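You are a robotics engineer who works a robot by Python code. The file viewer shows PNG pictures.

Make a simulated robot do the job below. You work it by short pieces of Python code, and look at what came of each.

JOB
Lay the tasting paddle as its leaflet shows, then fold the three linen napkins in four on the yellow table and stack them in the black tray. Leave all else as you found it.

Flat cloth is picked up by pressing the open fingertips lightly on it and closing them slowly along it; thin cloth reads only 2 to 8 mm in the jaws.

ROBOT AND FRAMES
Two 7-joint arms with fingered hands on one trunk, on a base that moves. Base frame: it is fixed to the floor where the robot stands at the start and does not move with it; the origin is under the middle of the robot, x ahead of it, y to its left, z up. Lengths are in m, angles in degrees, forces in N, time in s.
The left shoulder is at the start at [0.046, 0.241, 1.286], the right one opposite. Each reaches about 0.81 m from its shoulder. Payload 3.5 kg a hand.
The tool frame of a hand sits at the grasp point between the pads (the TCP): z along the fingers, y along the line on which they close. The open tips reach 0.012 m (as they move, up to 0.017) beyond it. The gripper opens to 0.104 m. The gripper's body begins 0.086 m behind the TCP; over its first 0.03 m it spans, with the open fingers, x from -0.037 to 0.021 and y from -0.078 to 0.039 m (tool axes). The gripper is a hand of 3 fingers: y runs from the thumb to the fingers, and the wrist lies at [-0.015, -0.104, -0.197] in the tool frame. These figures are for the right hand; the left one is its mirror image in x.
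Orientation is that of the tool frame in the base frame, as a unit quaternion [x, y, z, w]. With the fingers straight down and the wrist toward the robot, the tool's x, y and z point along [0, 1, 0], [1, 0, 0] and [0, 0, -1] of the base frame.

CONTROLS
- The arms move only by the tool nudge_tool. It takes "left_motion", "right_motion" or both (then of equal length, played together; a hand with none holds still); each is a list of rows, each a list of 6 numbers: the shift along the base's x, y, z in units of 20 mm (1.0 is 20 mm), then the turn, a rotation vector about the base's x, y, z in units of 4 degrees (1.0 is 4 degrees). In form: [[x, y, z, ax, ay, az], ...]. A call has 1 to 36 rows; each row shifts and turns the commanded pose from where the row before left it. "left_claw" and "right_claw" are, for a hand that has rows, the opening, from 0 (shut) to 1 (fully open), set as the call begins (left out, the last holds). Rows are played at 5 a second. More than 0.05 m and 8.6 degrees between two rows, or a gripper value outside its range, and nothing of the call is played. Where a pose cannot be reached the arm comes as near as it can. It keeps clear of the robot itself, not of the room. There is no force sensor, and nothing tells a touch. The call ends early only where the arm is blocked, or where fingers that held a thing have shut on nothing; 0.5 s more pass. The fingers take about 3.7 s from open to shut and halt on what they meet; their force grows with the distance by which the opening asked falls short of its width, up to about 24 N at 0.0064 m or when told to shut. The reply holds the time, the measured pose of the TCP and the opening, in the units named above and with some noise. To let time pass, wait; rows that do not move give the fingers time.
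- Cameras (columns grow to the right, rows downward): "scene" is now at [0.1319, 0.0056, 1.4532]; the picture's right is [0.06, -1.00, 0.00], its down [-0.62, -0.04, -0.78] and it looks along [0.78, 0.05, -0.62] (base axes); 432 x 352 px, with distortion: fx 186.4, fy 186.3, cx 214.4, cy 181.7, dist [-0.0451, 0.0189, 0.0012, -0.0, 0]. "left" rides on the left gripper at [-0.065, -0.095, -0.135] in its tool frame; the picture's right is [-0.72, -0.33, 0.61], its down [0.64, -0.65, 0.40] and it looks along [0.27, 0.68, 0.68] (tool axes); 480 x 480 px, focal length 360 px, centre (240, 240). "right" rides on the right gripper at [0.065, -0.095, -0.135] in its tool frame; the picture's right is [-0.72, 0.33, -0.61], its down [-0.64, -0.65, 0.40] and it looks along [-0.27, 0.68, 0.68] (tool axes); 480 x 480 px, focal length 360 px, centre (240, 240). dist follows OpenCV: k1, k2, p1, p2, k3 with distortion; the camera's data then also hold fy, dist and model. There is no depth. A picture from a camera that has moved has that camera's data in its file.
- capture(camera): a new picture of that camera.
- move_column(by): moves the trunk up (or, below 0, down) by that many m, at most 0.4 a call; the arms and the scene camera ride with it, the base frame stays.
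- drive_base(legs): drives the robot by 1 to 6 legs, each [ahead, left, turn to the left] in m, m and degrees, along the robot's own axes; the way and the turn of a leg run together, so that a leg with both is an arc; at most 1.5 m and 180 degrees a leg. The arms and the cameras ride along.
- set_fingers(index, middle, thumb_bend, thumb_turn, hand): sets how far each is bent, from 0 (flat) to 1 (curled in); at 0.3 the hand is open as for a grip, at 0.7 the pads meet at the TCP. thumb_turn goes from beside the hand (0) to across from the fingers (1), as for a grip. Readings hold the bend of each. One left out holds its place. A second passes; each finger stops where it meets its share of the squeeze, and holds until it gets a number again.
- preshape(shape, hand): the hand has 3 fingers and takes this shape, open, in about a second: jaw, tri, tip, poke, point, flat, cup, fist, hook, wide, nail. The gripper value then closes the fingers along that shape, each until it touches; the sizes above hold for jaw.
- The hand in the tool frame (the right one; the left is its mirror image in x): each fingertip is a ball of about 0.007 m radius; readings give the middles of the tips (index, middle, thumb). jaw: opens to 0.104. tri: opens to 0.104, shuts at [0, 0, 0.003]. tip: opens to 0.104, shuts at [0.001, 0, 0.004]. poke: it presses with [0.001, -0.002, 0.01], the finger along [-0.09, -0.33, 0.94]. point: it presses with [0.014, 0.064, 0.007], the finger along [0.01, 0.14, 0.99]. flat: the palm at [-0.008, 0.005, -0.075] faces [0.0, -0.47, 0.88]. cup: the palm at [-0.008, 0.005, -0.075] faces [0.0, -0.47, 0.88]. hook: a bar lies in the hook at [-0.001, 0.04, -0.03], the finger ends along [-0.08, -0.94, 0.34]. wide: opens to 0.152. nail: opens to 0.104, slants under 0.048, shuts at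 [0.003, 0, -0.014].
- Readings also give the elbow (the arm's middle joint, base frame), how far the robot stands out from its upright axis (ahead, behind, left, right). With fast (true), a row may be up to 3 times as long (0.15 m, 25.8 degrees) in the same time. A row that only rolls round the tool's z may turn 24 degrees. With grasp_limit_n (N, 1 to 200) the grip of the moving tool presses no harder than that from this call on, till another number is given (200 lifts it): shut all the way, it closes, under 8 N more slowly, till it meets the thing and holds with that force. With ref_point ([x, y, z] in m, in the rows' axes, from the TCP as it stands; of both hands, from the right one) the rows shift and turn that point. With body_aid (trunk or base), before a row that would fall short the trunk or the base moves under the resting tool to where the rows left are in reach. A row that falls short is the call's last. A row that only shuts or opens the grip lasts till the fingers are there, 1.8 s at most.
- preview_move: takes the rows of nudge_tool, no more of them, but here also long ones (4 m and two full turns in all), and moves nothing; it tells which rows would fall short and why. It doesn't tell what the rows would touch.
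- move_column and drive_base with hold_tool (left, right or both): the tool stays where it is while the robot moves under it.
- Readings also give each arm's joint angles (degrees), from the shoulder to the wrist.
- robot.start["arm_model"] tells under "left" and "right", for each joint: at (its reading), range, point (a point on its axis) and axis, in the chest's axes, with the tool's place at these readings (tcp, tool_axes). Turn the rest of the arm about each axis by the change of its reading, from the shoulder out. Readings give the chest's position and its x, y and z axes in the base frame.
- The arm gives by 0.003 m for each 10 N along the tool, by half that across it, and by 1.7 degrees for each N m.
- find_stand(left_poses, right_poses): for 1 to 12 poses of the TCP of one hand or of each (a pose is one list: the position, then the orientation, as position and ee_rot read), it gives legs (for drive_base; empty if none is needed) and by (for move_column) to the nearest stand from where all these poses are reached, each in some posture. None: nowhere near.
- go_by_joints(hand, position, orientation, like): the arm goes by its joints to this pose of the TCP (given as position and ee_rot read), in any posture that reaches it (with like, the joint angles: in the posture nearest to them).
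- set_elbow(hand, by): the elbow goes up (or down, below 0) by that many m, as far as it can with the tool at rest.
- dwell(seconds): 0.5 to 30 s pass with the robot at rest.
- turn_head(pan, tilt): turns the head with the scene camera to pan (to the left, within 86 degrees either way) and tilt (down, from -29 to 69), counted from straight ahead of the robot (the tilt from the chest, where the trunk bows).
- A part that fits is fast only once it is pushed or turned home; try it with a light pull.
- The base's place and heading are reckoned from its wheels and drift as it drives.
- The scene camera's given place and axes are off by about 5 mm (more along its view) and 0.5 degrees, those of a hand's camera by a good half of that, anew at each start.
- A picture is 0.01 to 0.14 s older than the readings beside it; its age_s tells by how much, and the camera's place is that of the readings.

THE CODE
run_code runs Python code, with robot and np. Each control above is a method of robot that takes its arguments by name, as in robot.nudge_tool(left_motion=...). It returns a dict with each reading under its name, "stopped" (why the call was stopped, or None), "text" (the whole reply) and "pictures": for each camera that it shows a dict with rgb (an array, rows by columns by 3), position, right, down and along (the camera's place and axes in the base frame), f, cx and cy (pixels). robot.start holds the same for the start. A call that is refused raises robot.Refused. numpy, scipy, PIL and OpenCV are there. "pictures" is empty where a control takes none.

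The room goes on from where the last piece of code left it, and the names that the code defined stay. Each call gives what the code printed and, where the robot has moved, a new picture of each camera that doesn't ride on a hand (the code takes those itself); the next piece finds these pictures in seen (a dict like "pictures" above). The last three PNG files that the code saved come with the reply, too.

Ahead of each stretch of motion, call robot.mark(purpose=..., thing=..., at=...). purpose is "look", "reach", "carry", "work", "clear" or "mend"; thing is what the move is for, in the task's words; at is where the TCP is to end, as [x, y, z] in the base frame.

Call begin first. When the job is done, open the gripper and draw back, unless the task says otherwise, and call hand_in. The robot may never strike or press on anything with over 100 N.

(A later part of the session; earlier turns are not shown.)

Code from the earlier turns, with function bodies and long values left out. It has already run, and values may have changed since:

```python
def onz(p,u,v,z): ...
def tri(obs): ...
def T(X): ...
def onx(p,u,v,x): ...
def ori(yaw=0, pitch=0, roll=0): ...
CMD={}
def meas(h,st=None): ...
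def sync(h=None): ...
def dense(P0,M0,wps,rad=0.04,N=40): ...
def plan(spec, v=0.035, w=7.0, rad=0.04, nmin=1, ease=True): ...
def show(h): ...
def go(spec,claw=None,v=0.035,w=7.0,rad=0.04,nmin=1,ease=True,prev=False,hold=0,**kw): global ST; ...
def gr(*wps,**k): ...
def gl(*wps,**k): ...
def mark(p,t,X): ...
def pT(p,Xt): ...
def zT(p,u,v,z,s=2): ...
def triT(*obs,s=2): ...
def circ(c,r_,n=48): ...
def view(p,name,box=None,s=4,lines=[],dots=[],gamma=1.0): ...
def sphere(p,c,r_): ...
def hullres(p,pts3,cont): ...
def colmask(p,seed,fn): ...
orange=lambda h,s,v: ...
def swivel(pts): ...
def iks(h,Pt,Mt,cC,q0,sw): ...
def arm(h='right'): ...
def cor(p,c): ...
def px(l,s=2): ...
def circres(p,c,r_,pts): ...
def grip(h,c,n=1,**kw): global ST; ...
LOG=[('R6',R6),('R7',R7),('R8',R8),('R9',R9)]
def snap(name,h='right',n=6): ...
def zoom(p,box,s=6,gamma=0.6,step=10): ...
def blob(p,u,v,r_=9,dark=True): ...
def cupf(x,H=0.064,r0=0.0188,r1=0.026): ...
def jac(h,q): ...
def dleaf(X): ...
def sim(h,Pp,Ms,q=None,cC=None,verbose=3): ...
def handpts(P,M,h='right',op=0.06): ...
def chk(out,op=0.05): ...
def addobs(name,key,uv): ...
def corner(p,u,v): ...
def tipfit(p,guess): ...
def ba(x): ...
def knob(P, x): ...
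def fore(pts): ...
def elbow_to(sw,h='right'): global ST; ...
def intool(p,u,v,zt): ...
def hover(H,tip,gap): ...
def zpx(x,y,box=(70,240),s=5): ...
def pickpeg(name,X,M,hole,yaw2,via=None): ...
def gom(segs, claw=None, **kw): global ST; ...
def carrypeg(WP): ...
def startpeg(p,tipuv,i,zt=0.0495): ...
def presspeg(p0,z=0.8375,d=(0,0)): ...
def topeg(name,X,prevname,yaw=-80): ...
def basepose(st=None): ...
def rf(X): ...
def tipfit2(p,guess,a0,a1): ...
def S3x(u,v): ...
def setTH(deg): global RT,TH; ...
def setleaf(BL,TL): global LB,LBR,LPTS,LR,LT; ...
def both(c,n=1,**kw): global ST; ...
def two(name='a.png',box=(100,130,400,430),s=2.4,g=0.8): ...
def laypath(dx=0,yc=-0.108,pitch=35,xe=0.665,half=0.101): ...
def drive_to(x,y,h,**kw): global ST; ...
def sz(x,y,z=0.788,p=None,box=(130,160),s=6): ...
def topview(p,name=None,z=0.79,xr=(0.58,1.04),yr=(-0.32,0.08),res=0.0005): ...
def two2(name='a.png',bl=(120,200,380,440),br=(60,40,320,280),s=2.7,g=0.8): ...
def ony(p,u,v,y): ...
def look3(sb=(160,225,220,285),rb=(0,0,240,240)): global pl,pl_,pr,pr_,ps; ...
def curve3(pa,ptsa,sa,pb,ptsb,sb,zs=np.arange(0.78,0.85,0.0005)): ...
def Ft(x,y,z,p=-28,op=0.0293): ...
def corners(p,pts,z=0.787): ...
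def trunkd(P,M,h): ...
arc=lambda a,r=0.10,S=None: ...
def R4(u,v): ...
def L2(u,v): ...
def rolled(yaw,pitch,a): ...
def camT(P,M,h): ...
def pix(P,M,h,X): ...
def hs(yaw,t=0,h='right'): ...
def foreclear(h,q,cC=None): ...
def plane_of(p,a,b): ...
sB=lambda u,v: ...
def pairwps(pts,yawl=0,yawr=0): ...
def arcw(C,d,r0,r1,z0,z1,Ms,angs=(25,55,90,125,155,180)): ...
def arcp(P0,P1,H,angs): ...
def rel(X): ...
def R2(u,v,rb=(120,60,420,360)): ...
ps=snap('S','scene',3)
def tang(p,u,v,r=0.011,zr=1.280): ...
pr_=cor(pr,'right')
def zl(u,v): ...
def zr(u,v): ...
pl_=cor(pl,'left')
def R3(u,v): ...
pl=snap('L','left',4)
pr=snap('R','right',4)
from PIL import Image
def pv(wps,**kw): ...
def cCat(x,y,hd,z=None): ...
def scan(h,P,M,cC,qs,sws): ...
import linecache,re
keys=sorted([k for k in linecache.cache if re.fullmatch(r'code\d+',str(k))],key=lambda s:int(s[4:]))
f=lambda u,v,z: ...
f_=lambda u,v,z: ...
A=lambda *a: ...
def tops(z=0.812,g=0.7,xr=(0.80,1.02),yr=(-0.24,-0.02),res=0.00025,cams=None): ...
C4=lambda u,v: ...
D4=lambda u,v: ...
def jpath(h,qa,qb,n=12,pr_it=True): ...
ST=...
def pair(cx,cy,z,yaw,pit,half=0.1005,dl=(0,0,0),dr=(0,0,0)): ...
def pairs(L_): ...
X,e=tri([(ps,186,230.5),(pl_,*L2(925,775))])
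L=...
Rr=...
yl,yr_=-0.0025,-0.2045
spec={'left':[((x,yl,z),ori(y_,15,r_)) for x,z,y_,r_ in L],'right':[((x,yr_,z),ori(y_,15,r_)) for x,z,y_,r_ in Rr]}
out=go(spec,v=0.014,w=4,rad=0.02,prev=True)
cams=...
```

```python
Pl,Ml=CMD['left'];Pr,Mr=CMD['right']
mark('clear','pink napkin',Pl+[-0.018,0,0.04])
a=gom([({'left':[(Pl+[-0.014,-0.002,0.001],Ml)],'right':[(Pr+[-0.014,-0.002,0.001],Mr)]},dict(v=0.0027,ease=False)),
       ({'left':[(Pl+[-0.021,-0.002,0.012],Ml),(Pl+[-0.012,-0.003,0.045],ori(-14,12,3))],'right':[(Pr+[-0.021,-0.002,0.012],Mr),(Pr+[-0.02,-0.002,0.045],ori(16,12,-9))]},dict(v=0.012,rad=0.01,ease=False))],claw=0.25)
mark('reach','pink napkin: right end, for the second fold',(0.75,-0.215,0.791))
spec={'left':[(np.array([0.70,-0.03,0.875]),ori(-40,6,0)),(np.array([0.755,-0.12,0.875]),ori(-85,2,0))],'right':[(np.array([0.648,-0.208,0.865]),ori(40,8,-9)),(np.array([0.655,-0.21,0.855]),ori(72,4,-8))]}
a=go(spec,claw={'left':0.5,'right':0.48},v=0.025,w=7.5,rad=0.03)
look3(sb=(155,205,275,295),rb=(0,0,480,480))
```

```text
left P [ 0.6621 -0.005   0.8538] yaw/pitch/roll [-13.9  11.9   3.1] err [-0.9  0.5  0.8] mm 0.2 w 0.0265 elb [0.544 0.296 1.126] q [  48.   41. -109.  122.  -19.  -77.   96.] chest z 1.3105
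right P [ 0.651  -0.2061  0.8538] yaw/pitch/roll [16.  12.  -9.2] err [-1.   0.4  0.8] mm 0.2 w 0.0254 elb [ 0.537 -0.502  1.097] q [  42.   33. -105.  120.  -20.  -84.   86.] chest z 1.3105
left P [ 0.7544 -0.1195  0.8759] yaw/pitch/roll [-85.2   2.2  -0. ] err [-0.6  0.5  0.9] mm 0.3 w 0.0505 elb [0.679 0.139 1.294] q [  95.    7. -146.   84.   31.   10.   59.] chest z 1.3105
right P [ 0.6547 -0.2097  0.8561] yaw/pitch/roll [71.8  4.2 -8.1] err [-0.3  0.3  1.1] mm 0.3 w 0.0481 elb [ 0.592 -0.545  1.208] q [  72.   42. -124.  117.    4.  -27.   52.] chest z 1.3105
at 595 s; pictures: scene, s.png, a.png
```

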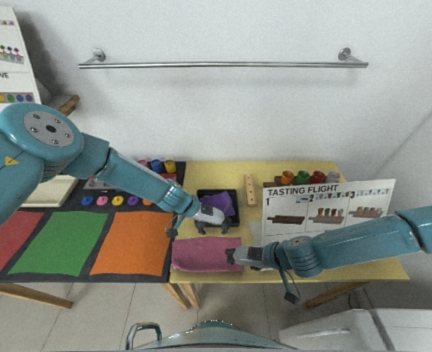

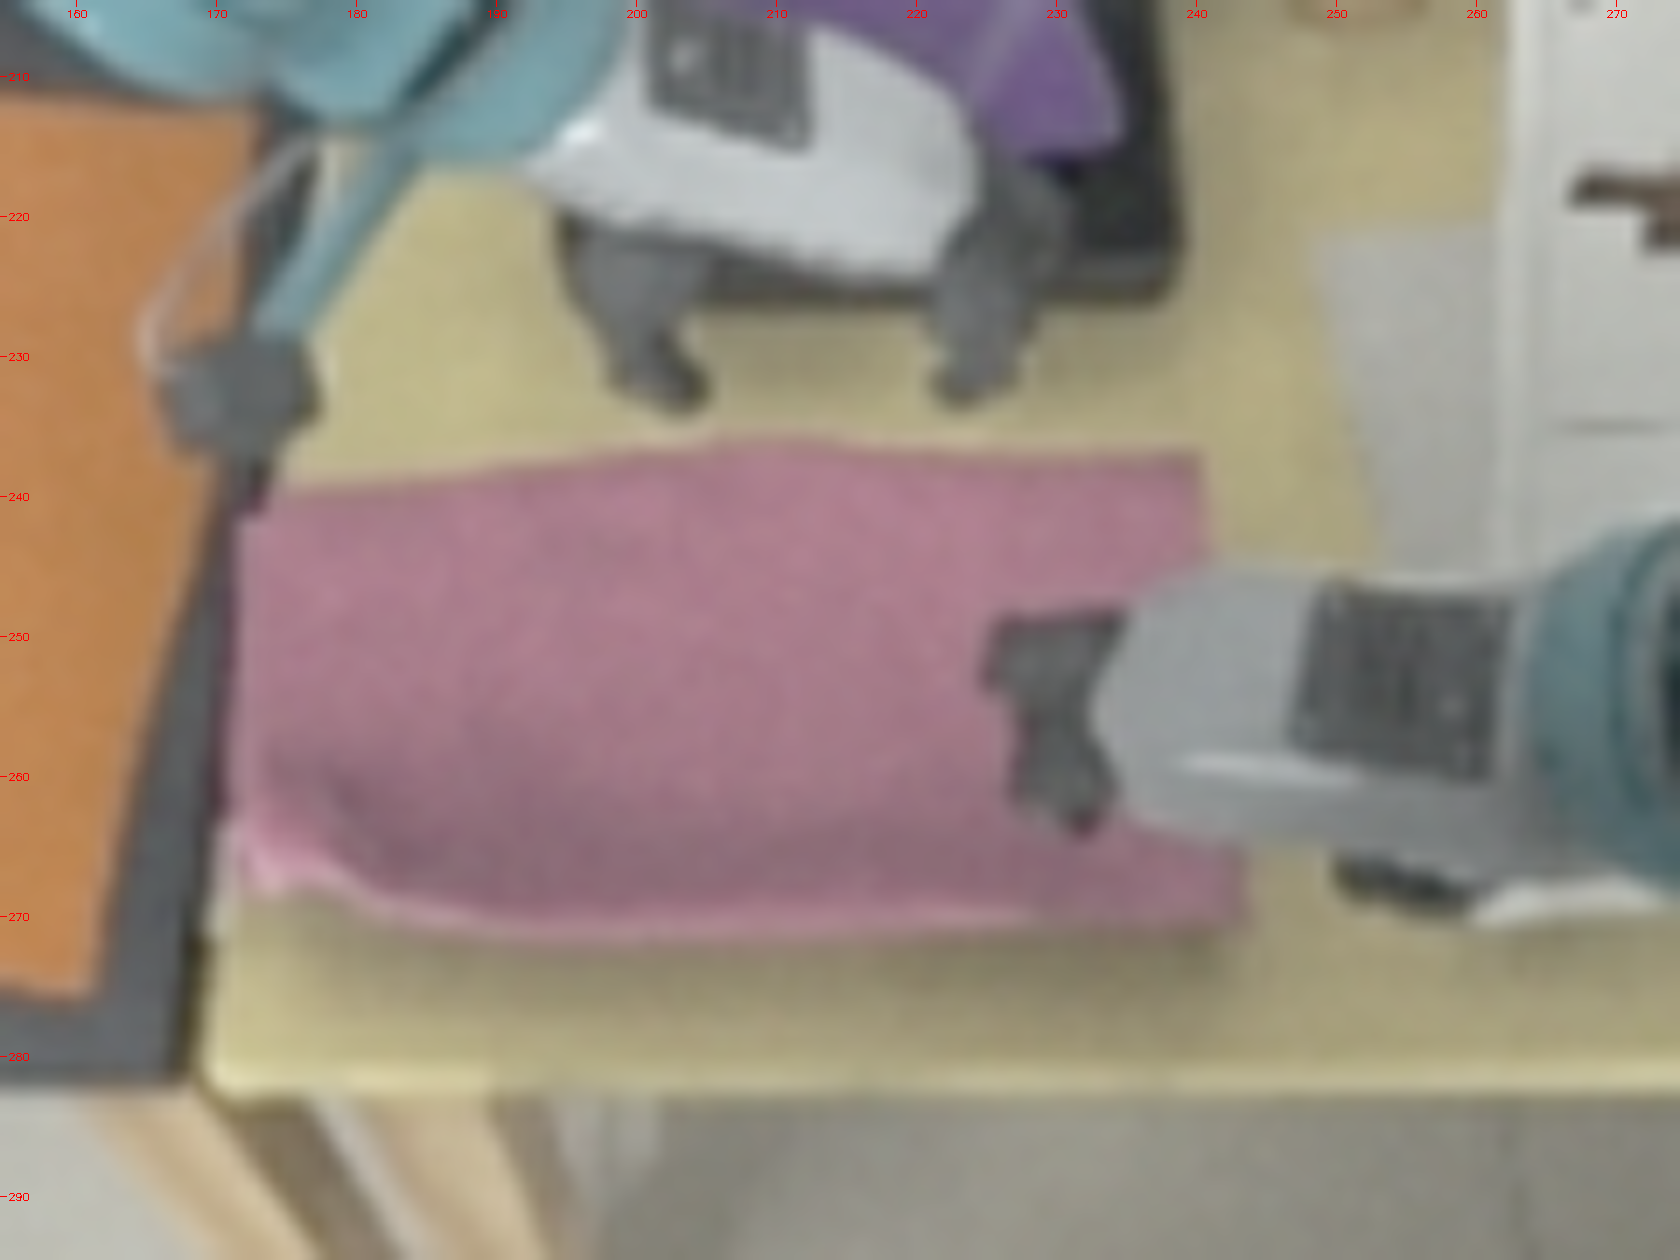

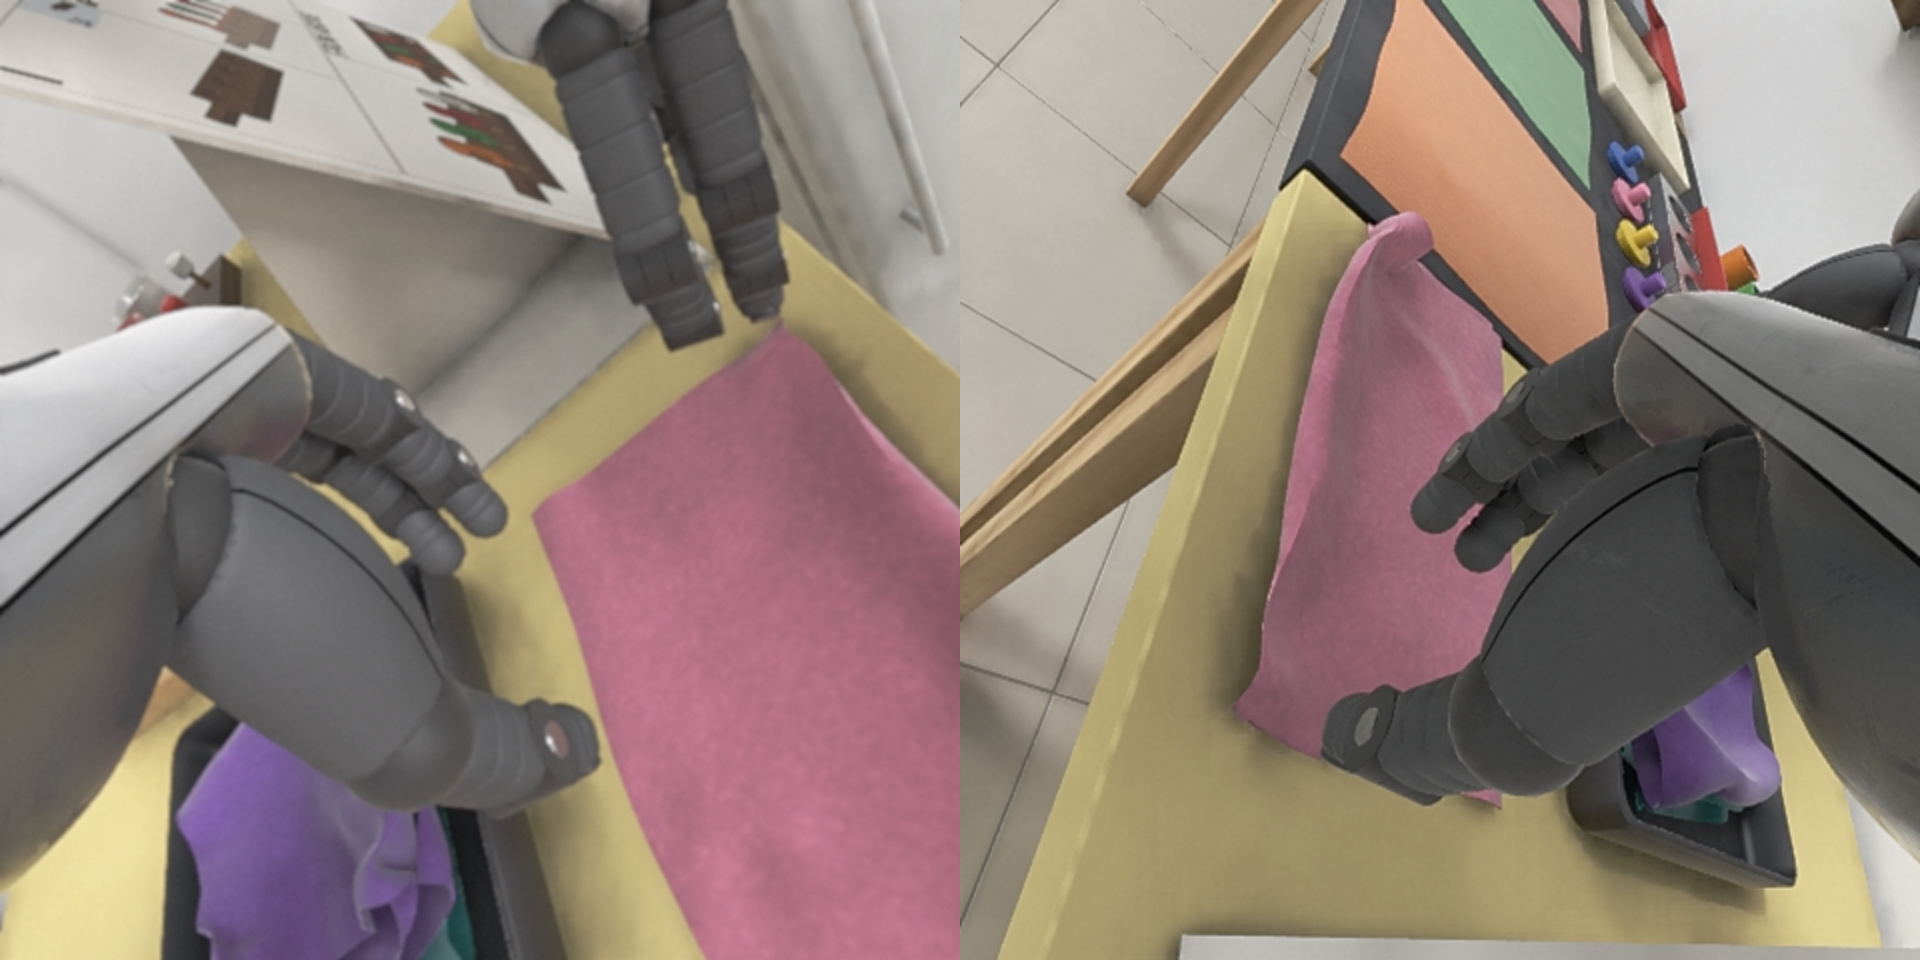

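```python
corners(pl_,{'BRtop':(532,517),'BR2':(546,499),'e1':(620,447),'e2':(720,370),'back':(610,735),'back2':(702,958)},0.786)
corners(pr_,{'BR':(1500-960,808),'e1':(1465-960,795),'e2':(1315-960,757),'BL1':(1503-960,345),'BL2':(1497-960,327),'left mid':(1440-960,283)},0.786)
X=tri([(pl_,*L2(783,325)),(pr_,*L2(1235-960,712))]);print('FR tube tip',T(X[0]).round(4),X[1])
for nm,(u,v) in {'FL':(262,895),'Lm':(228,800),'BL1':(272,492),'BL2':(240,515),'BRt':(1202,452),'Fm':(760,948),'FR':(1250,928),'Bm':(780,435)}.items():
    print(nm,T(onz(ps,155+u/14-0.5,205+v/14-0.5,0.787)).round(4))
Image.fromarray(np.hstack([view(pl,None,(250,150,410,310),6,gamma=0.8),view(pr,None,(125,300,285,460),6,gamma=0.8)])).save('a.png')
Image.fromarray(view(pr,None,(170,90,290,210),8,gamma=0.8)).save('b.png')
```

```text
BRtop [ 0.7757 -0.218   0.786 ]
BR2 [ 0.7666 -0.2214  0.786 ]
e1 [ 0.7283 -0.22    0.786 ]
e2 [ 0.6802 -0.2209  0.786 ]
back [ 0.779  -0.1201  0.786 ]
back2 [ 0.7778 -0.0546  0.786 ]
BR [ 0.7722 -0.2257  0.786 ]
e1 [ 0.7519 -0.2252  0.786 ]
e2 [ 0.682  -0.2286  0.786 ]
BL1 [0.767  0.0227 0.786 ]
BL2 [0.7612 0.0329 0.786 ]
left mid [0.713  0.0262 0.786 ]
FR tube tip [ 0.6528 -0.2225  0.7833] [0.0, 0.0]
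FL [0.6584 0.021  0.787 ]
Lm [0.6814 0.0328 0.787 ]
BL1 [0.7638 0.0327 0.787 ]
BL2 [0.7572 0.0405 0.787 ]
BRt [ 0.7741 -0.2223  0.787 ]
Fm [ 0.6457 -0.1021  0.787 ]
FR [ 0.6493 -0.2221  0.787 ]
Bm [ 0.78   -0.1059  0.787 ]
at 595 s; pictures: a.png, b.png
```

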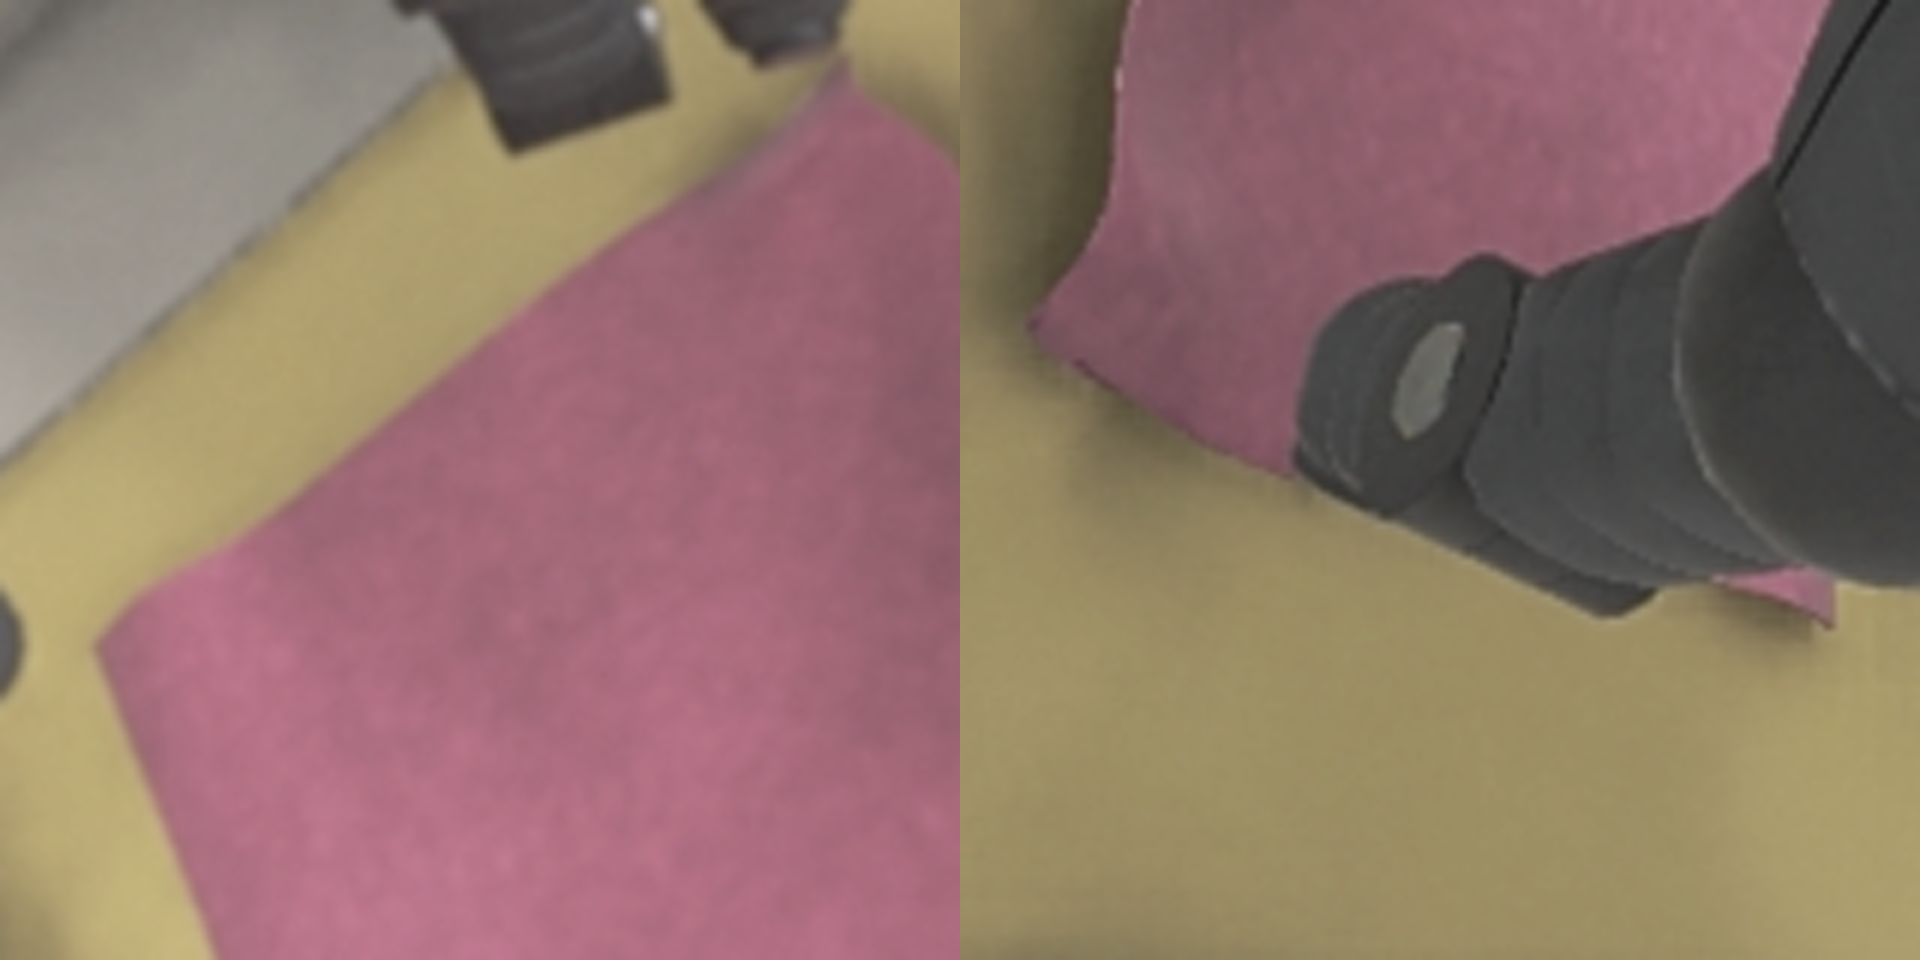

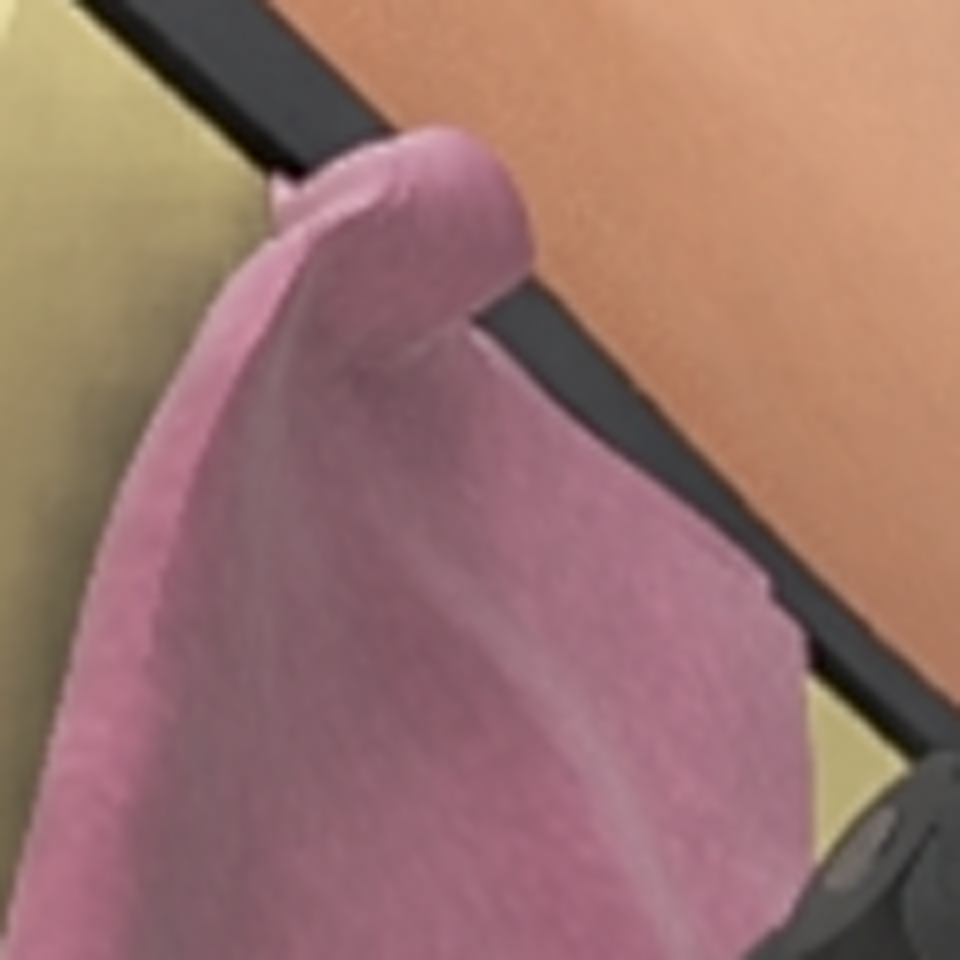

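```python
Mlg=ori(-93,-0.5,0);Plg=A(0.7475,-0.1975,0.7889)
Mrg=ori(86,2.5,-9);Prg=A(0.666,-0.2035,0.7918)
wl=[(Plg+[0.003,0.022,0.04],ori(-91,2,0)),(Plg+[0,0.001,0.016],ori(-93,0,0))]
wr=[(Prg+[-0.003,-0.002,0.04],ori(82,3,-9)),(Prg+[0,0,0.016],Mrg)]
AL=arcp((0.748,-0.174,0.793),(0.745,-0.02,0.806),0.066,(20,45,70,90,115,140,160,180))
AR=arcp((0.667,-0.183,0.796),(0.668,-0.008,0.808),0.074,(20,45,70,90,115,140,160,180))
ML=[ori(y,p,0) for y,p in ((-93,0),(-93,1),(-92,2),(-92,3),(-91,6),(-90,9),(-90,12),(-90,14))]
MR=[ori(y,p,-9) for y,p in ((86,2),(86,2),(86,1),(86,0),(86,-1),(86,-2),(86,-3),(86,-4))]
out=go({'left':wl+[(Plg,Mlg)]+list(zip(AL,ML)),'right':wr+[(Prg,Mrg)]+list(zip(AR,MR))},v=0.015,w=7,rad=0.005,prev=True)
for h in out:
    print(h); q=sim(h,out[h][1],out[h][2],verbose=4)
    print(np.round([dleaf(handpts(P,M,h,0.036)) for P,M in zip(out[h][1],out[h][2])],3)[:14])
print('hh',np.round([np.linalg.norm(handpts(a,b,'left',0.03)[:,None]-handpts(c,d_,'right',0.03)[None],axis=2).min() for a,b,c,d_ in zip(out['left'][1],out['left'][2],out['right'][1],out['right'][2])],3))
```

```text
27 every row is in reach
left fingertips at the last pose, as now bent (base frame): [[0.639, 0.375, 0.811], [0.653, 0.385, 0.811], [0.607, 0.432, 0.796]]
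right fingertips at the last pose, as now bent (base frame): [[0.534, 0.397, 0.802], [0.548, 0.405, 0.804], [0.571, 0.344, 0.808]]
left
0 [ 0.755 -0.12   0.875] [  95.    6. -146.   84.   31.   10.   59.] err 0.000 sw -139 elb [0.68 0.14 1.29] leaf: fore 0.266 hand 0.157 cam 0.262
4 [ 0.752 -0.16   0.842] [  89.   -3. -147.   71.   29.   14.   62.] err 0.010 sw -140 elb [0.67 0.09 1.26] leaf: fore 0.217 hand 0.125 cam 0.223
8 [ 0.748 -0.197  0.797] [  78.  -11. -147.   53.   13.   21.   77.] err 0.020 sw -136 elb [0.65 0.04 1.21] leaf: fore 0.166 hand 0.107 cam 0.181
12 [ 0.748 -0.162  0.827] [  85.   -3. -145.   67.    9.   17.   76.] err 0.000 sw -137 elb [0.67 0.09 1.24] leaf: fore 0.213 hand 0.126 cam 0.219
16 [ 0.747 -0.121  0.86 ] [  91.    7. -143.   79.    9.   14.   73.] err 0.000 sw -136 elb [0.68 0.14 1.27] leaf: fore 0.260 hand 0.157 cam 0.265
20 [ 0.746 -0.07   0.863] [  89.   19. -140.   84.    6.   17.   66.] err 0.000 sw -132 elb [0.67 0.2  1.27] leaf: fore 0.322 hand 0.206 cam 0.321
24 [ 0.745 -0.029  0.834] [  80.   28. -133.   78.    5.   24.   57.] err 0.000 sw -127 elb [0.64 0.24 1.22] leaf: fore 0.380 hand 0.251 cam 0.368
27 [ 0.745 -0.02   0.806] [  72.   28. -129.   69.    5.   30.   52.] err 0.000 sw -125 elb [0.63 0.24 1.19] leaf: fore 0.398 hand 0.264 cam 0.381
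[0.106 0.1   0.089 0.079 0.069 0.059 0.05  0.044 0.038 0.045 0.055 0.062 0.068 0.075]
right
0 [ 0.655 -0.21   0.855] [  73.   42. -125.  116.    4.  -27.   52.] err 0.000 sw 107 elb [ 0.59 -0.54  1.21] leaf: fore 0.181 hand 0.075 cam 0.194
4 [ 0.661 -0.207  0.838] [  75.   38. -128.  111.    5.  -20.   48.] err 0.000 sw 112 elb [ 0.61 -0.53  1.21] leaf: fore 0.158 hand 0.068 cam 0.173
8 [ 0.666 -0.204  0.8  ] [  72.   33. -130.  100.    4.  -11.   46.] err 0.000 sw 116 elb [ 0.62 -0.51  1.2 ] leaf: fore 0.123 hand 0.053 cam 0.140
12 [ 0.667 -0.169  0.834] [  78.   28. -132.  105.    9.  -17.   48.] err 0.000 sw 115 elb [ 0.64 -0.48  1.22] leaf: fore 0.141 hand 0.089 cam 0.158
16 [ 0.667 -0.123  0.87 ] [  85.   19. -132.  108.   17.  -23.   51.] err 0.000 sw 115 elb [ 0.66 -0.44  1.25] leaf: fore 0.166 hand 0.136 cam 0.188
20 [ 0.668 -0.065  0.872] [  86.    7. -131.  102.   25.  -26.   53.] err 0.000 sw 115 elb [ 0.67 -0.38  1.25] leaf: fore 0.189 hand 0.184 cam 0.218
24 [ 0.668 -0.018  0.839] [  82.   -4. -133.   89.   30.  -24.   52.] err 0.000 sw 115 elb [ 0.66 -0.32  1.23] leaf: fore 0.197 hand 0.215 cam 0.239
27 [ 0.668 -0.008  0.808] [  78.   -9. -135.   80.   32.  -22.   51.] err 0.000 sw 116 elb [ 0.65 -0.3   1.21] leaf: fore 0.195 hand 0.218 cam 0.239
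[0.038 0.036 0.034 0.033 0.033 0.033 0.034 0.038 0.031 0.031 0.036 0.044 0.053 0.063]
hh [0.058 0.054 0.047 0.044 0.045 0.051 0.054 0.046 0.041 0.04  0.041 0.041 0.04  0.04  0.039 0.038 0.037 0.036 0.035 0.034 0.033 0.033 0.032 0.031
 0.032 0.032 0.032 0.032]
at 595 s; pictures: scene
```

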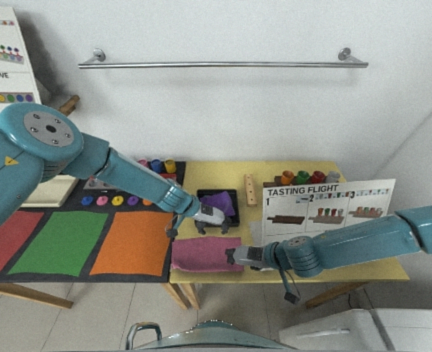

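```python
a=go({'left':wl,'right':wr},claw={'left':0.5,'right':0.48},v=0.018,w=7,rad=0.02)
look3(sb=(160,215,280,295),rb=(0,0,480,480))
def tips(h):
    Pm,Mm=meas(h)[:2];return np.array([(Pm+Mm@np.array(x)) for x in ST[h+'_fingertips']]).round(4)
print(tips('left'),tips('right'))
```

```text
left P [ 0.7471 -0.1961  0.8057] yaw/pitch/roll [-93.    0.1  -0.1] err [-0.4  0.4  0.8] mm 0.2 w 0.0505 elb [0.656 0.051 1.216] q [  80.  -10. -148.   55.   11.   20.   79.] chest z 1.3106
right P [ 0.665  -0.2025  0.8089] yaw/pitch/roll [85.9  2.7 -8.9] err [-1.   1.   1.1] mm 0.2 w 0.0481 elb [ 0.616 -0.509  1.202] q [  74.   33. -130.  102.    5.  -12.   46.] chest z 1.3106
[[ 0.7394 -0.2284  0.8021]
 [ 0.7564 -0.2293  0.8015]
 [ 0.7491 -0.1622  0.8031]] [[ 0.662  -0.1703  0.8052]
 [ 0.6787 -0.1705  0.8087]
 [ 0.6633 -0.2359  0.8046]]
at 597 s; pictures: scene, s.png, a.png
```

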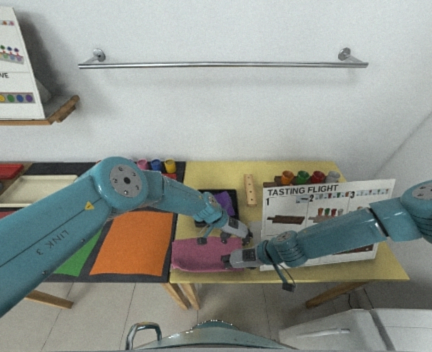

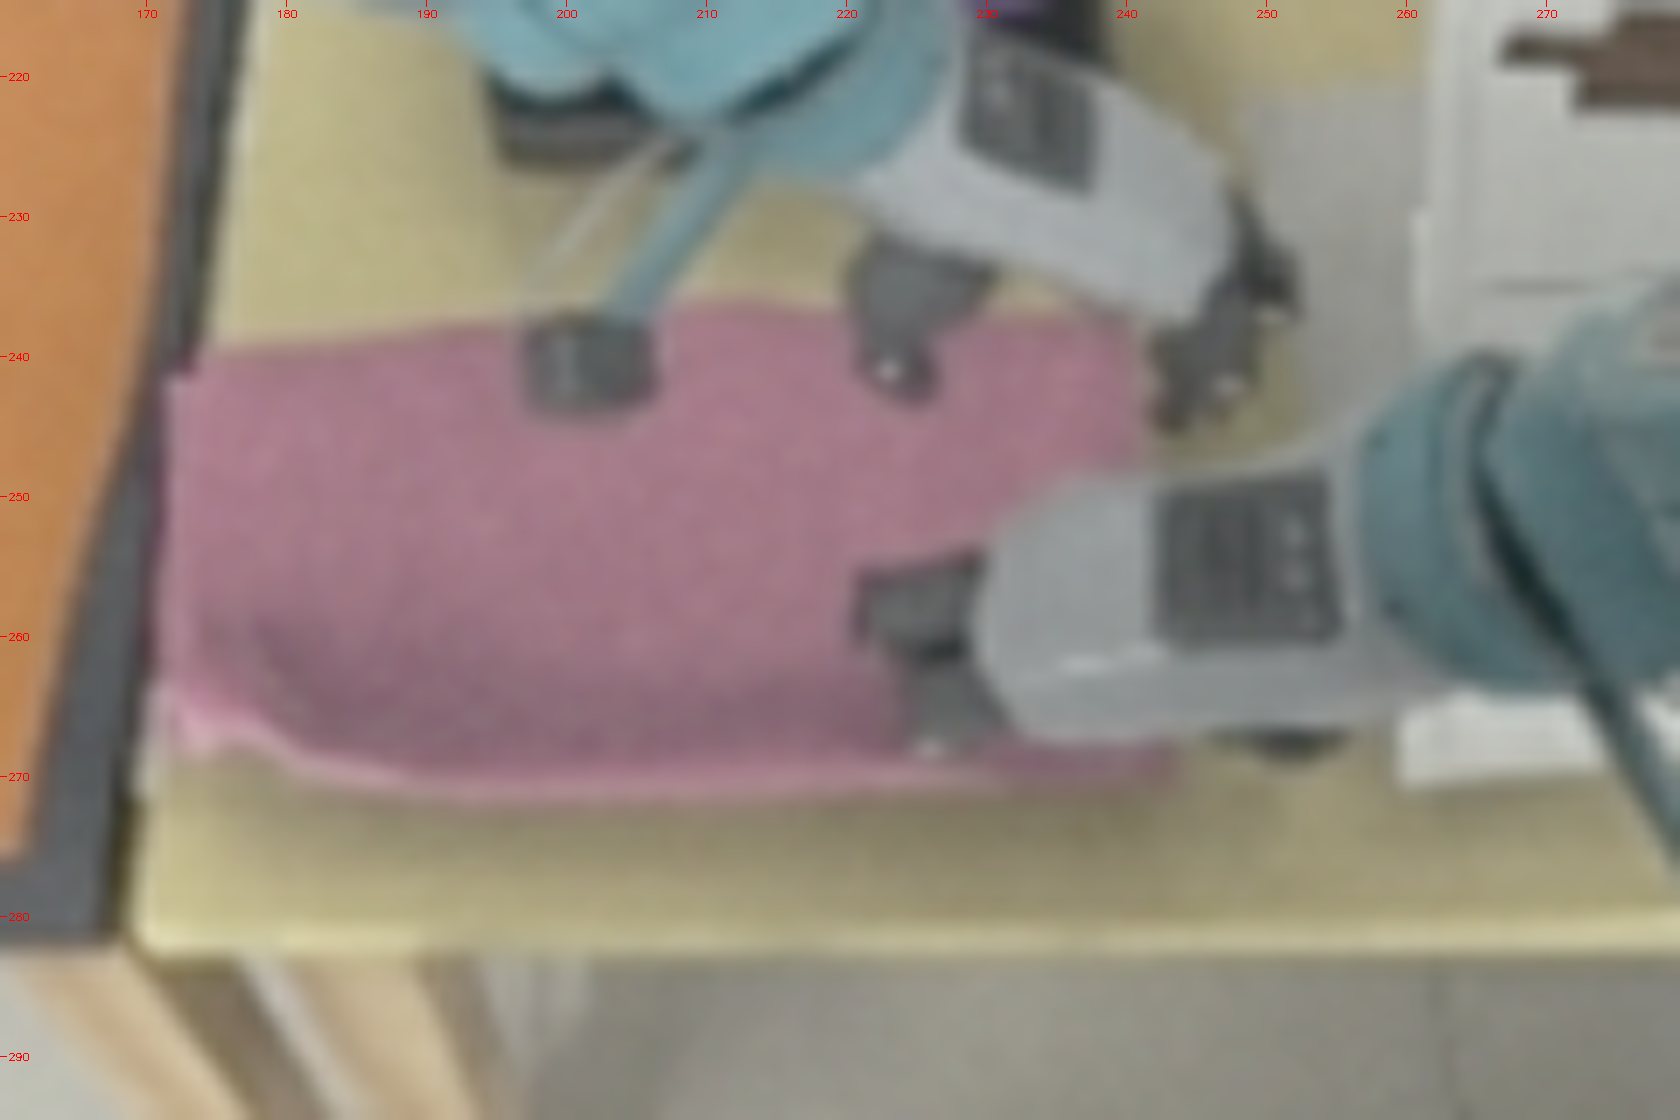

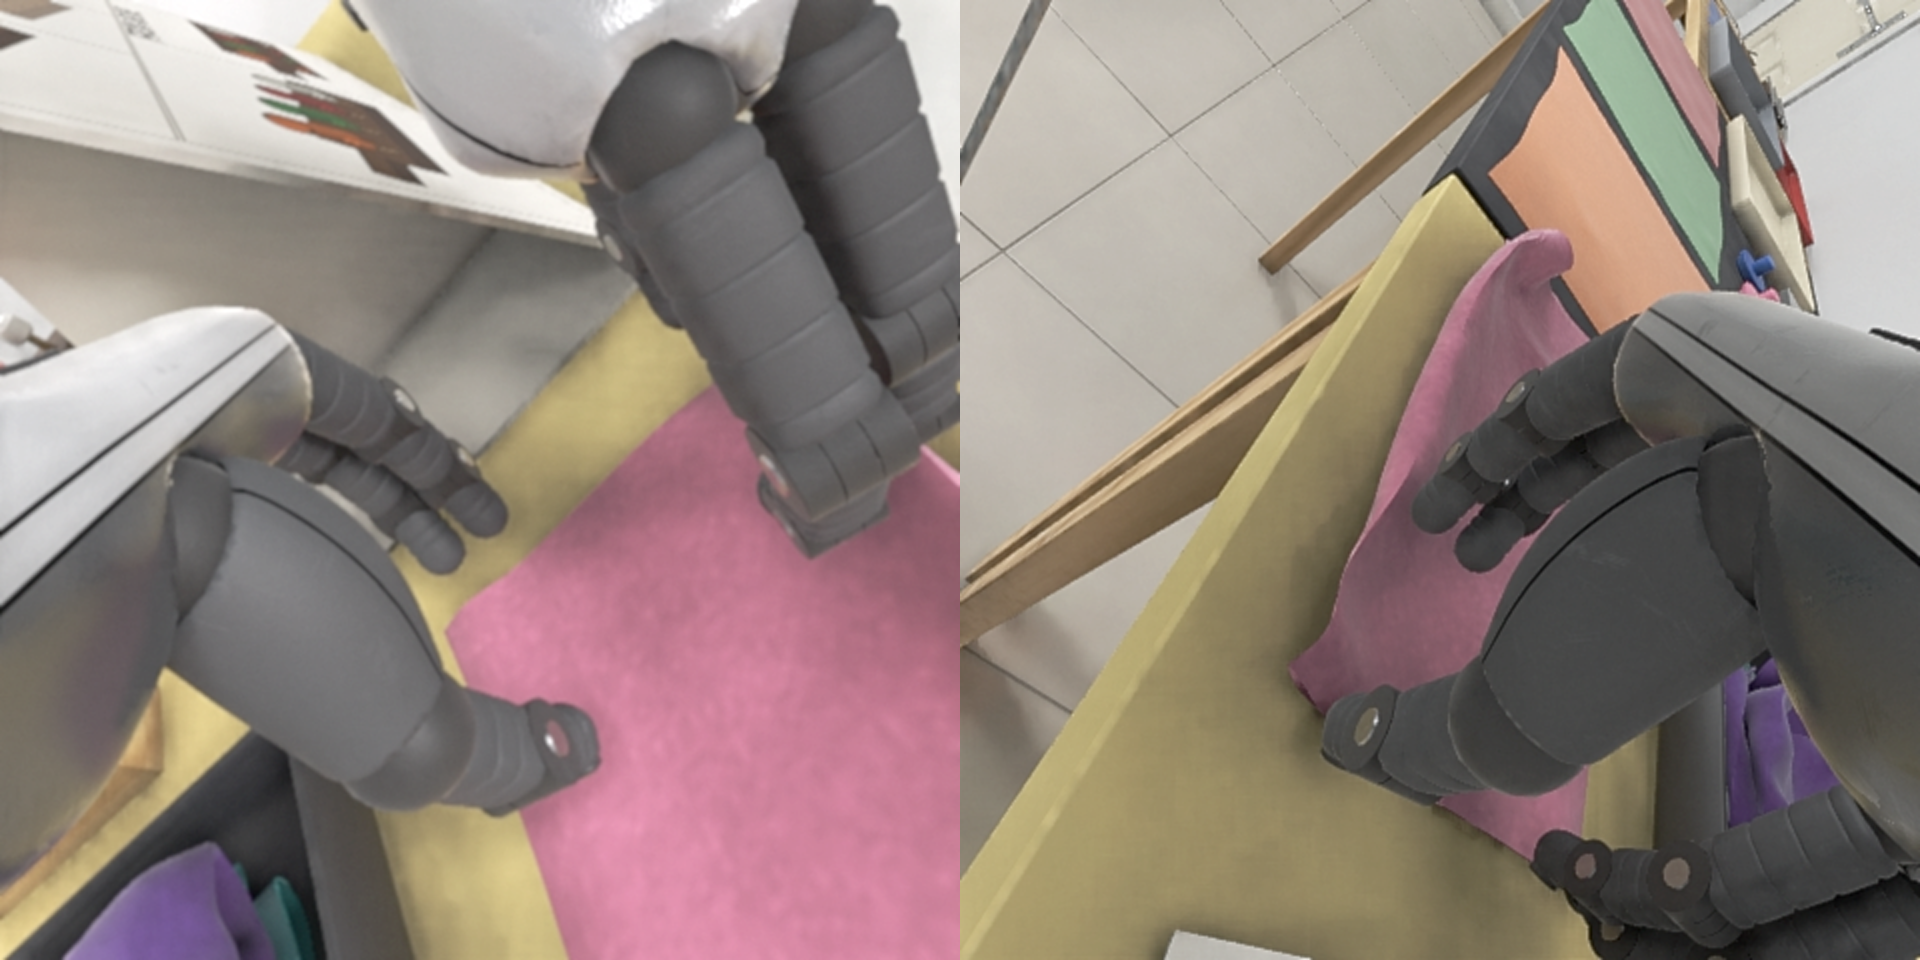

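```python
for z in (0.785,0.789):
    corners(pl_,{'BRtop':(446,633),'BR2':(463,603),'e1':(560,527),'e2':(660,428)},z)
    corners(pr_,{'FR':(1288-960,668),'FRb':(1322-960,716),'e':(1440-960,806),'e2':(1530-960,858),'back':(1584-960,820)},z)
Image.fromarray(np.hstack([view(pr,None,(150,310,210,370),14,gamma=0.7),view(pr,None,(230,380,290,440),14,gamma=0.7)])).save('b.png')
```

```text
BRtop [ 0.7746 -0.22    0.785 ]
BR2 [ 0.7655 -0.224   0.785 ]
e1 [ 0.7285 -0.2208  0.785 ]
e2 [ 0.6904 -0.2229  0.785 ]
FR [ 0.6507 -0.2225  0.785 ]
FRb [ 0.6646 -0.2272  0.785 ]
e [ 0.7098 -0.228   0.785 ]
e2 [ 0.7501 -0.2246  0.785 ]
back [ 0.7743 -0.2026  0.785 ]
BRtop [ 0.7724 -0.2168  0.789 ]
BR2 [ 0.7635 -0.2207  0.789 ]
e1 [ 0.7274 -0.2176  0.789 ]
e2 [ 0.6903 -0.2197  0.789 ]
FR [ 0.6486 -0.2247  0.789 ]
FRb [ 0.6621 -0.2292  0.789 ]
e [ 0.706 -0.23   0.789]
e2 [ 0.7451 -0.2268  0.789 ]
back [ 0.7687 -0.2054  0.789 ]
at 597 s; pictures: b.png
```

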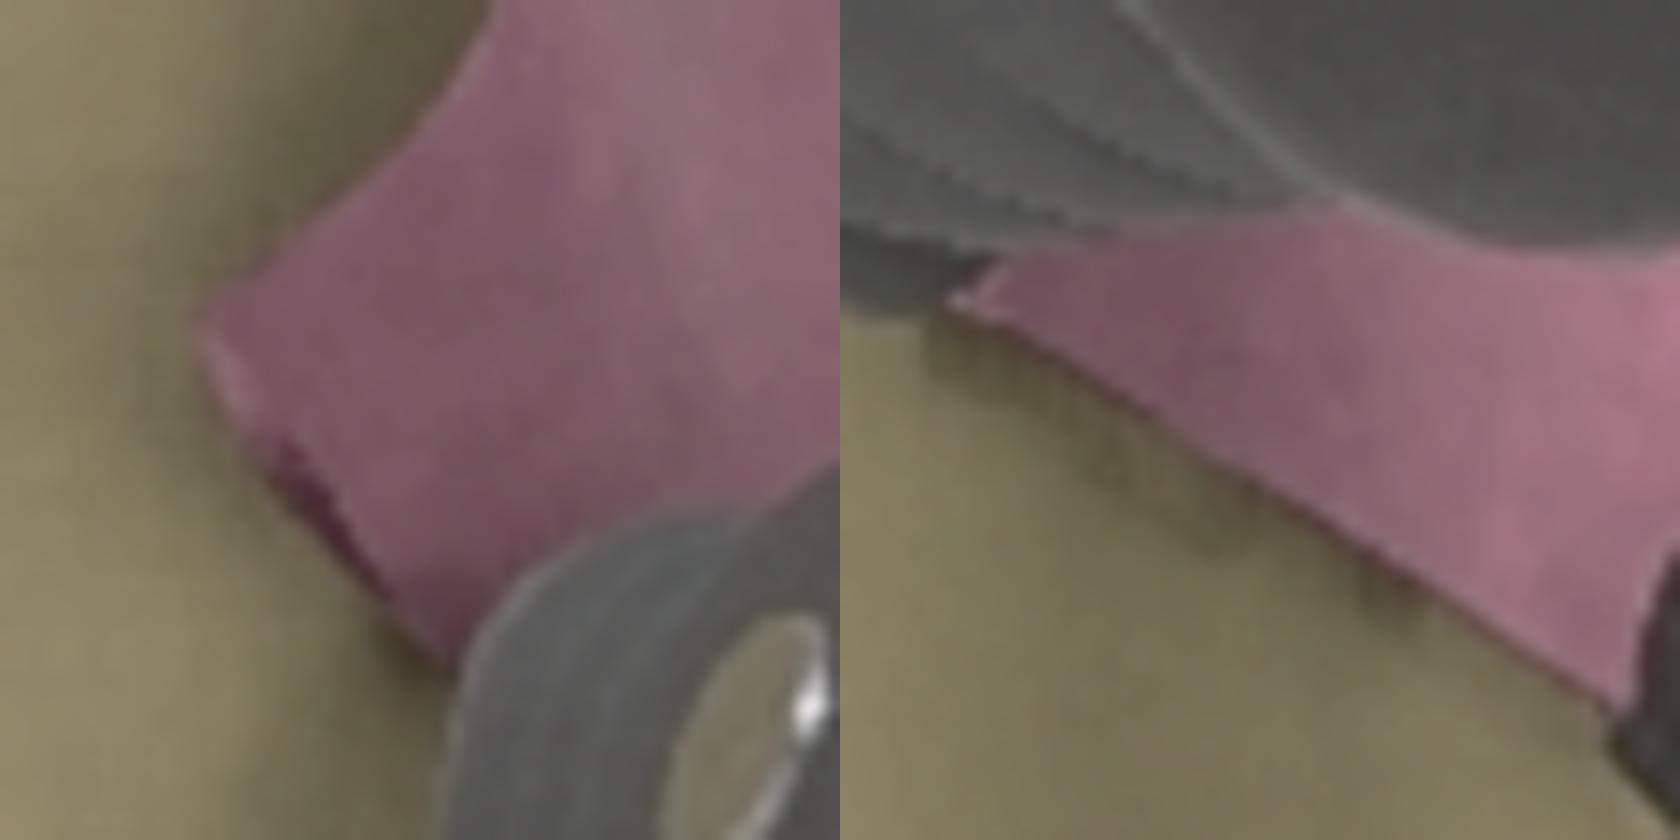

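```python
Plg=A(0.7475,-0.2008,0.7889);Prg=A(0.667,-0.2072,0.7917)
a=go({'left':[(Plg+[0,0,0.006],Mlg),(Plg,Mlg)],'right':[(Prg+[0,0,0.006],Mrg),(Prg,Mrg)]},v=0.006,rad=0.003)
print(tips('left'),tips('right'))
for i in range(305,330):
    n,p=LOG[i]
    if n=='L': print(i,T(p['st']['left_position']).round(4),T(p['st']['right_position']).round(4),np.round(p['st']['left_fingertips'],4)[:,1],np.round(p['st']['right_fingertips'],4)[:,1])
```

```text
left P [ 0.7472 -0.2002  0.7914] yaw/pitch/roll [-92.9  -0.3   0.2] err [-0.3  0.6  2.5] mm 0.3 w 0.0505 elb [0.649 0.053 1.193] q [  75.  -10. -143.   50.   -5.   21.   88.] chest z 1.3108
right P [ 0.6661 -0.206   0.794 ] yaw/pitch/roll [85.9  2.6 -8.9] err [-0.9  1.2  2.3] mm 0.1 w 0.0486 elb [ 0.612 -0.507  1.19 ] q [  71.   33. -129.   98.    3.  -10.   45.] chest z 1.3108
[[ 0.7396 -0.2326  0.7875]
 [ 0.7565 -0.2334  0.7871]
 [ 0.7491 -0.1664  0.789 ]] [[ 0.6631 -0.1738  0.7903]
 [ 0.6798 -0.1741  0.7937]
 [ 0.6643 -0.2395  0.7897]]
305 [ 0.7375 -0.2147  0.8073] [ 0.6549 -0.2216  0.8089] [ 0.0357  0.0356 -0.036 ] [ 0.0228  0.0233 -0.024 ]
308 [ 0.7393 -0.1936  0.792 ] [ 0.6572 -0.2108  0.7936] [ 0.0038  0.0012 -0.0111] [ 0.0001  0.0006 -0.004 ]
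311 [ 0.7404 -0.1706  0.8419] [ 0.6592 -0.1809  0.8552] [ 0.004  -0.0003 -0.0082] [ 0.0001  0.0034 -0.0048]
314 [ 0.7386 -0.1854  0.8063] [ 0.6552 -0.207   0.8349] [ 0.004  -0.0003 -0.0082] [ 0.0291  0.0298 -0.0311]
317 [ 0.7386 -0.185   0.8067] [ 0.662  -0.2157  0.7937] [ 0.004  -0.0003 -0.0082] [ 0.0326  0.0321 -0.0333]
320 [ 0.7386 -0.1851  0.8065] [ 0.6648 -0.1964  0.7938] [ 0.004  -0.0003 -0.0082] [ 0.0016  0.0013 -0.0133]
323 [ 0.7412 -0.1165  0.8652] [ 0.6634 -0.1133  0.8736] [ 0.004  -0.0003 -0.0075] [ 0.0018  0.0013 -0.0127]
326 [ 0.7437 -0.0471  0.8065] [ 0.6621 -0.0304  0.8068] [ 0.004  -0.0006 -0.0076] [ 0.0018  0.0013 -0.0127]
329 [ 0.7201 -0.0417  0.8656] [ 0.6305 -0.1919  0.8951] [ 0.025   0.0262 -0.0259] [ 0.0253  0.0253 -0.0272]
at 598 s; pictures: scene
```

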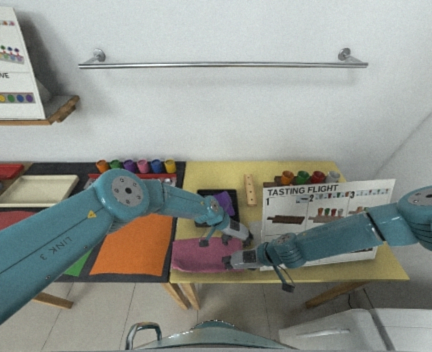

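```python
yl_=Mlg[:,1].copy();yl_[2]=0;yr2=Mrg[:,1].copy();yr2[2]=0
dzl=A(0,0,-0.0006);dzr=A(0,0,-0.001)
a=gom([({'left':[(Plg-0.002*yl_+dzl,Mlg)],'right':[(Prg+0.002*yr2+dzr,Mrg)]},dict(v=0.003,ease=False)),
       ({'left':[(Plg-0.0225*yl_+dzl,Mlg)],'right':[(Prg+0.020*yr2+dzr+[0.001,0,0],Mrg)]},dict(v=0.0026,ease=False)),
       ({'left':[(Plg-0.0225*yl_+dzl+[0,0,0.0003],Mlg)],'right':[(Prg+0.020*yr2+dzr+[0.001,0,0.0003],Mrg)]},dict(v=0.0027,nmin=2,ease=False))],claw=0,grasp_limit_n=17)
look3(sb=(160,215,280,295),rb=(120,120,480,480))
print(tips('left'),tips('right'))
for h in ('left','right'): print(np.round(ST[h+'_fingertips'],4)[:,1],ST[h+'_grip_width'])
```

```text
left P [ 0.748  -0.1802  0.7926] yaw/pitch/roll [-92.8  -0.2   0.1] err [-0.7 -1.9  4. ] mm 0.3 w 0.0 elb [0.651 0.087 1.183] q [  72.   -2. -131.   54.  -30.   22.  102.] chest z 1.3108
right P [ 0.6698 -0.186   0.7942] yaw/pitch/roll [85.9  2.7 -9.2] err [0.5 1.3 3.2] mm 0.3 w 0.0 elb [ 0.619 -0.491  1.187] q [  71.   30. -129.   97.    5.  -12.   46.] chest z 1.3108
[[ 0.7418 -0.1859  0.7873]
 [ 0.7601 -0.1841  0.7886]
 [ 0.7477 -0.1701  0.7883]] [[ 0.6635 -0.186   0.7904]
 [ 0.6809 -0.1852  0.7906]
 [ 0.6716 -0.1998  0.7897]]
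[ 0.006   0.0033 -0.0101] 0.0
[-0.0006  0.0013 -0.0139] 0.0
at 601 s; pictures: scene, s.png, a.png
```

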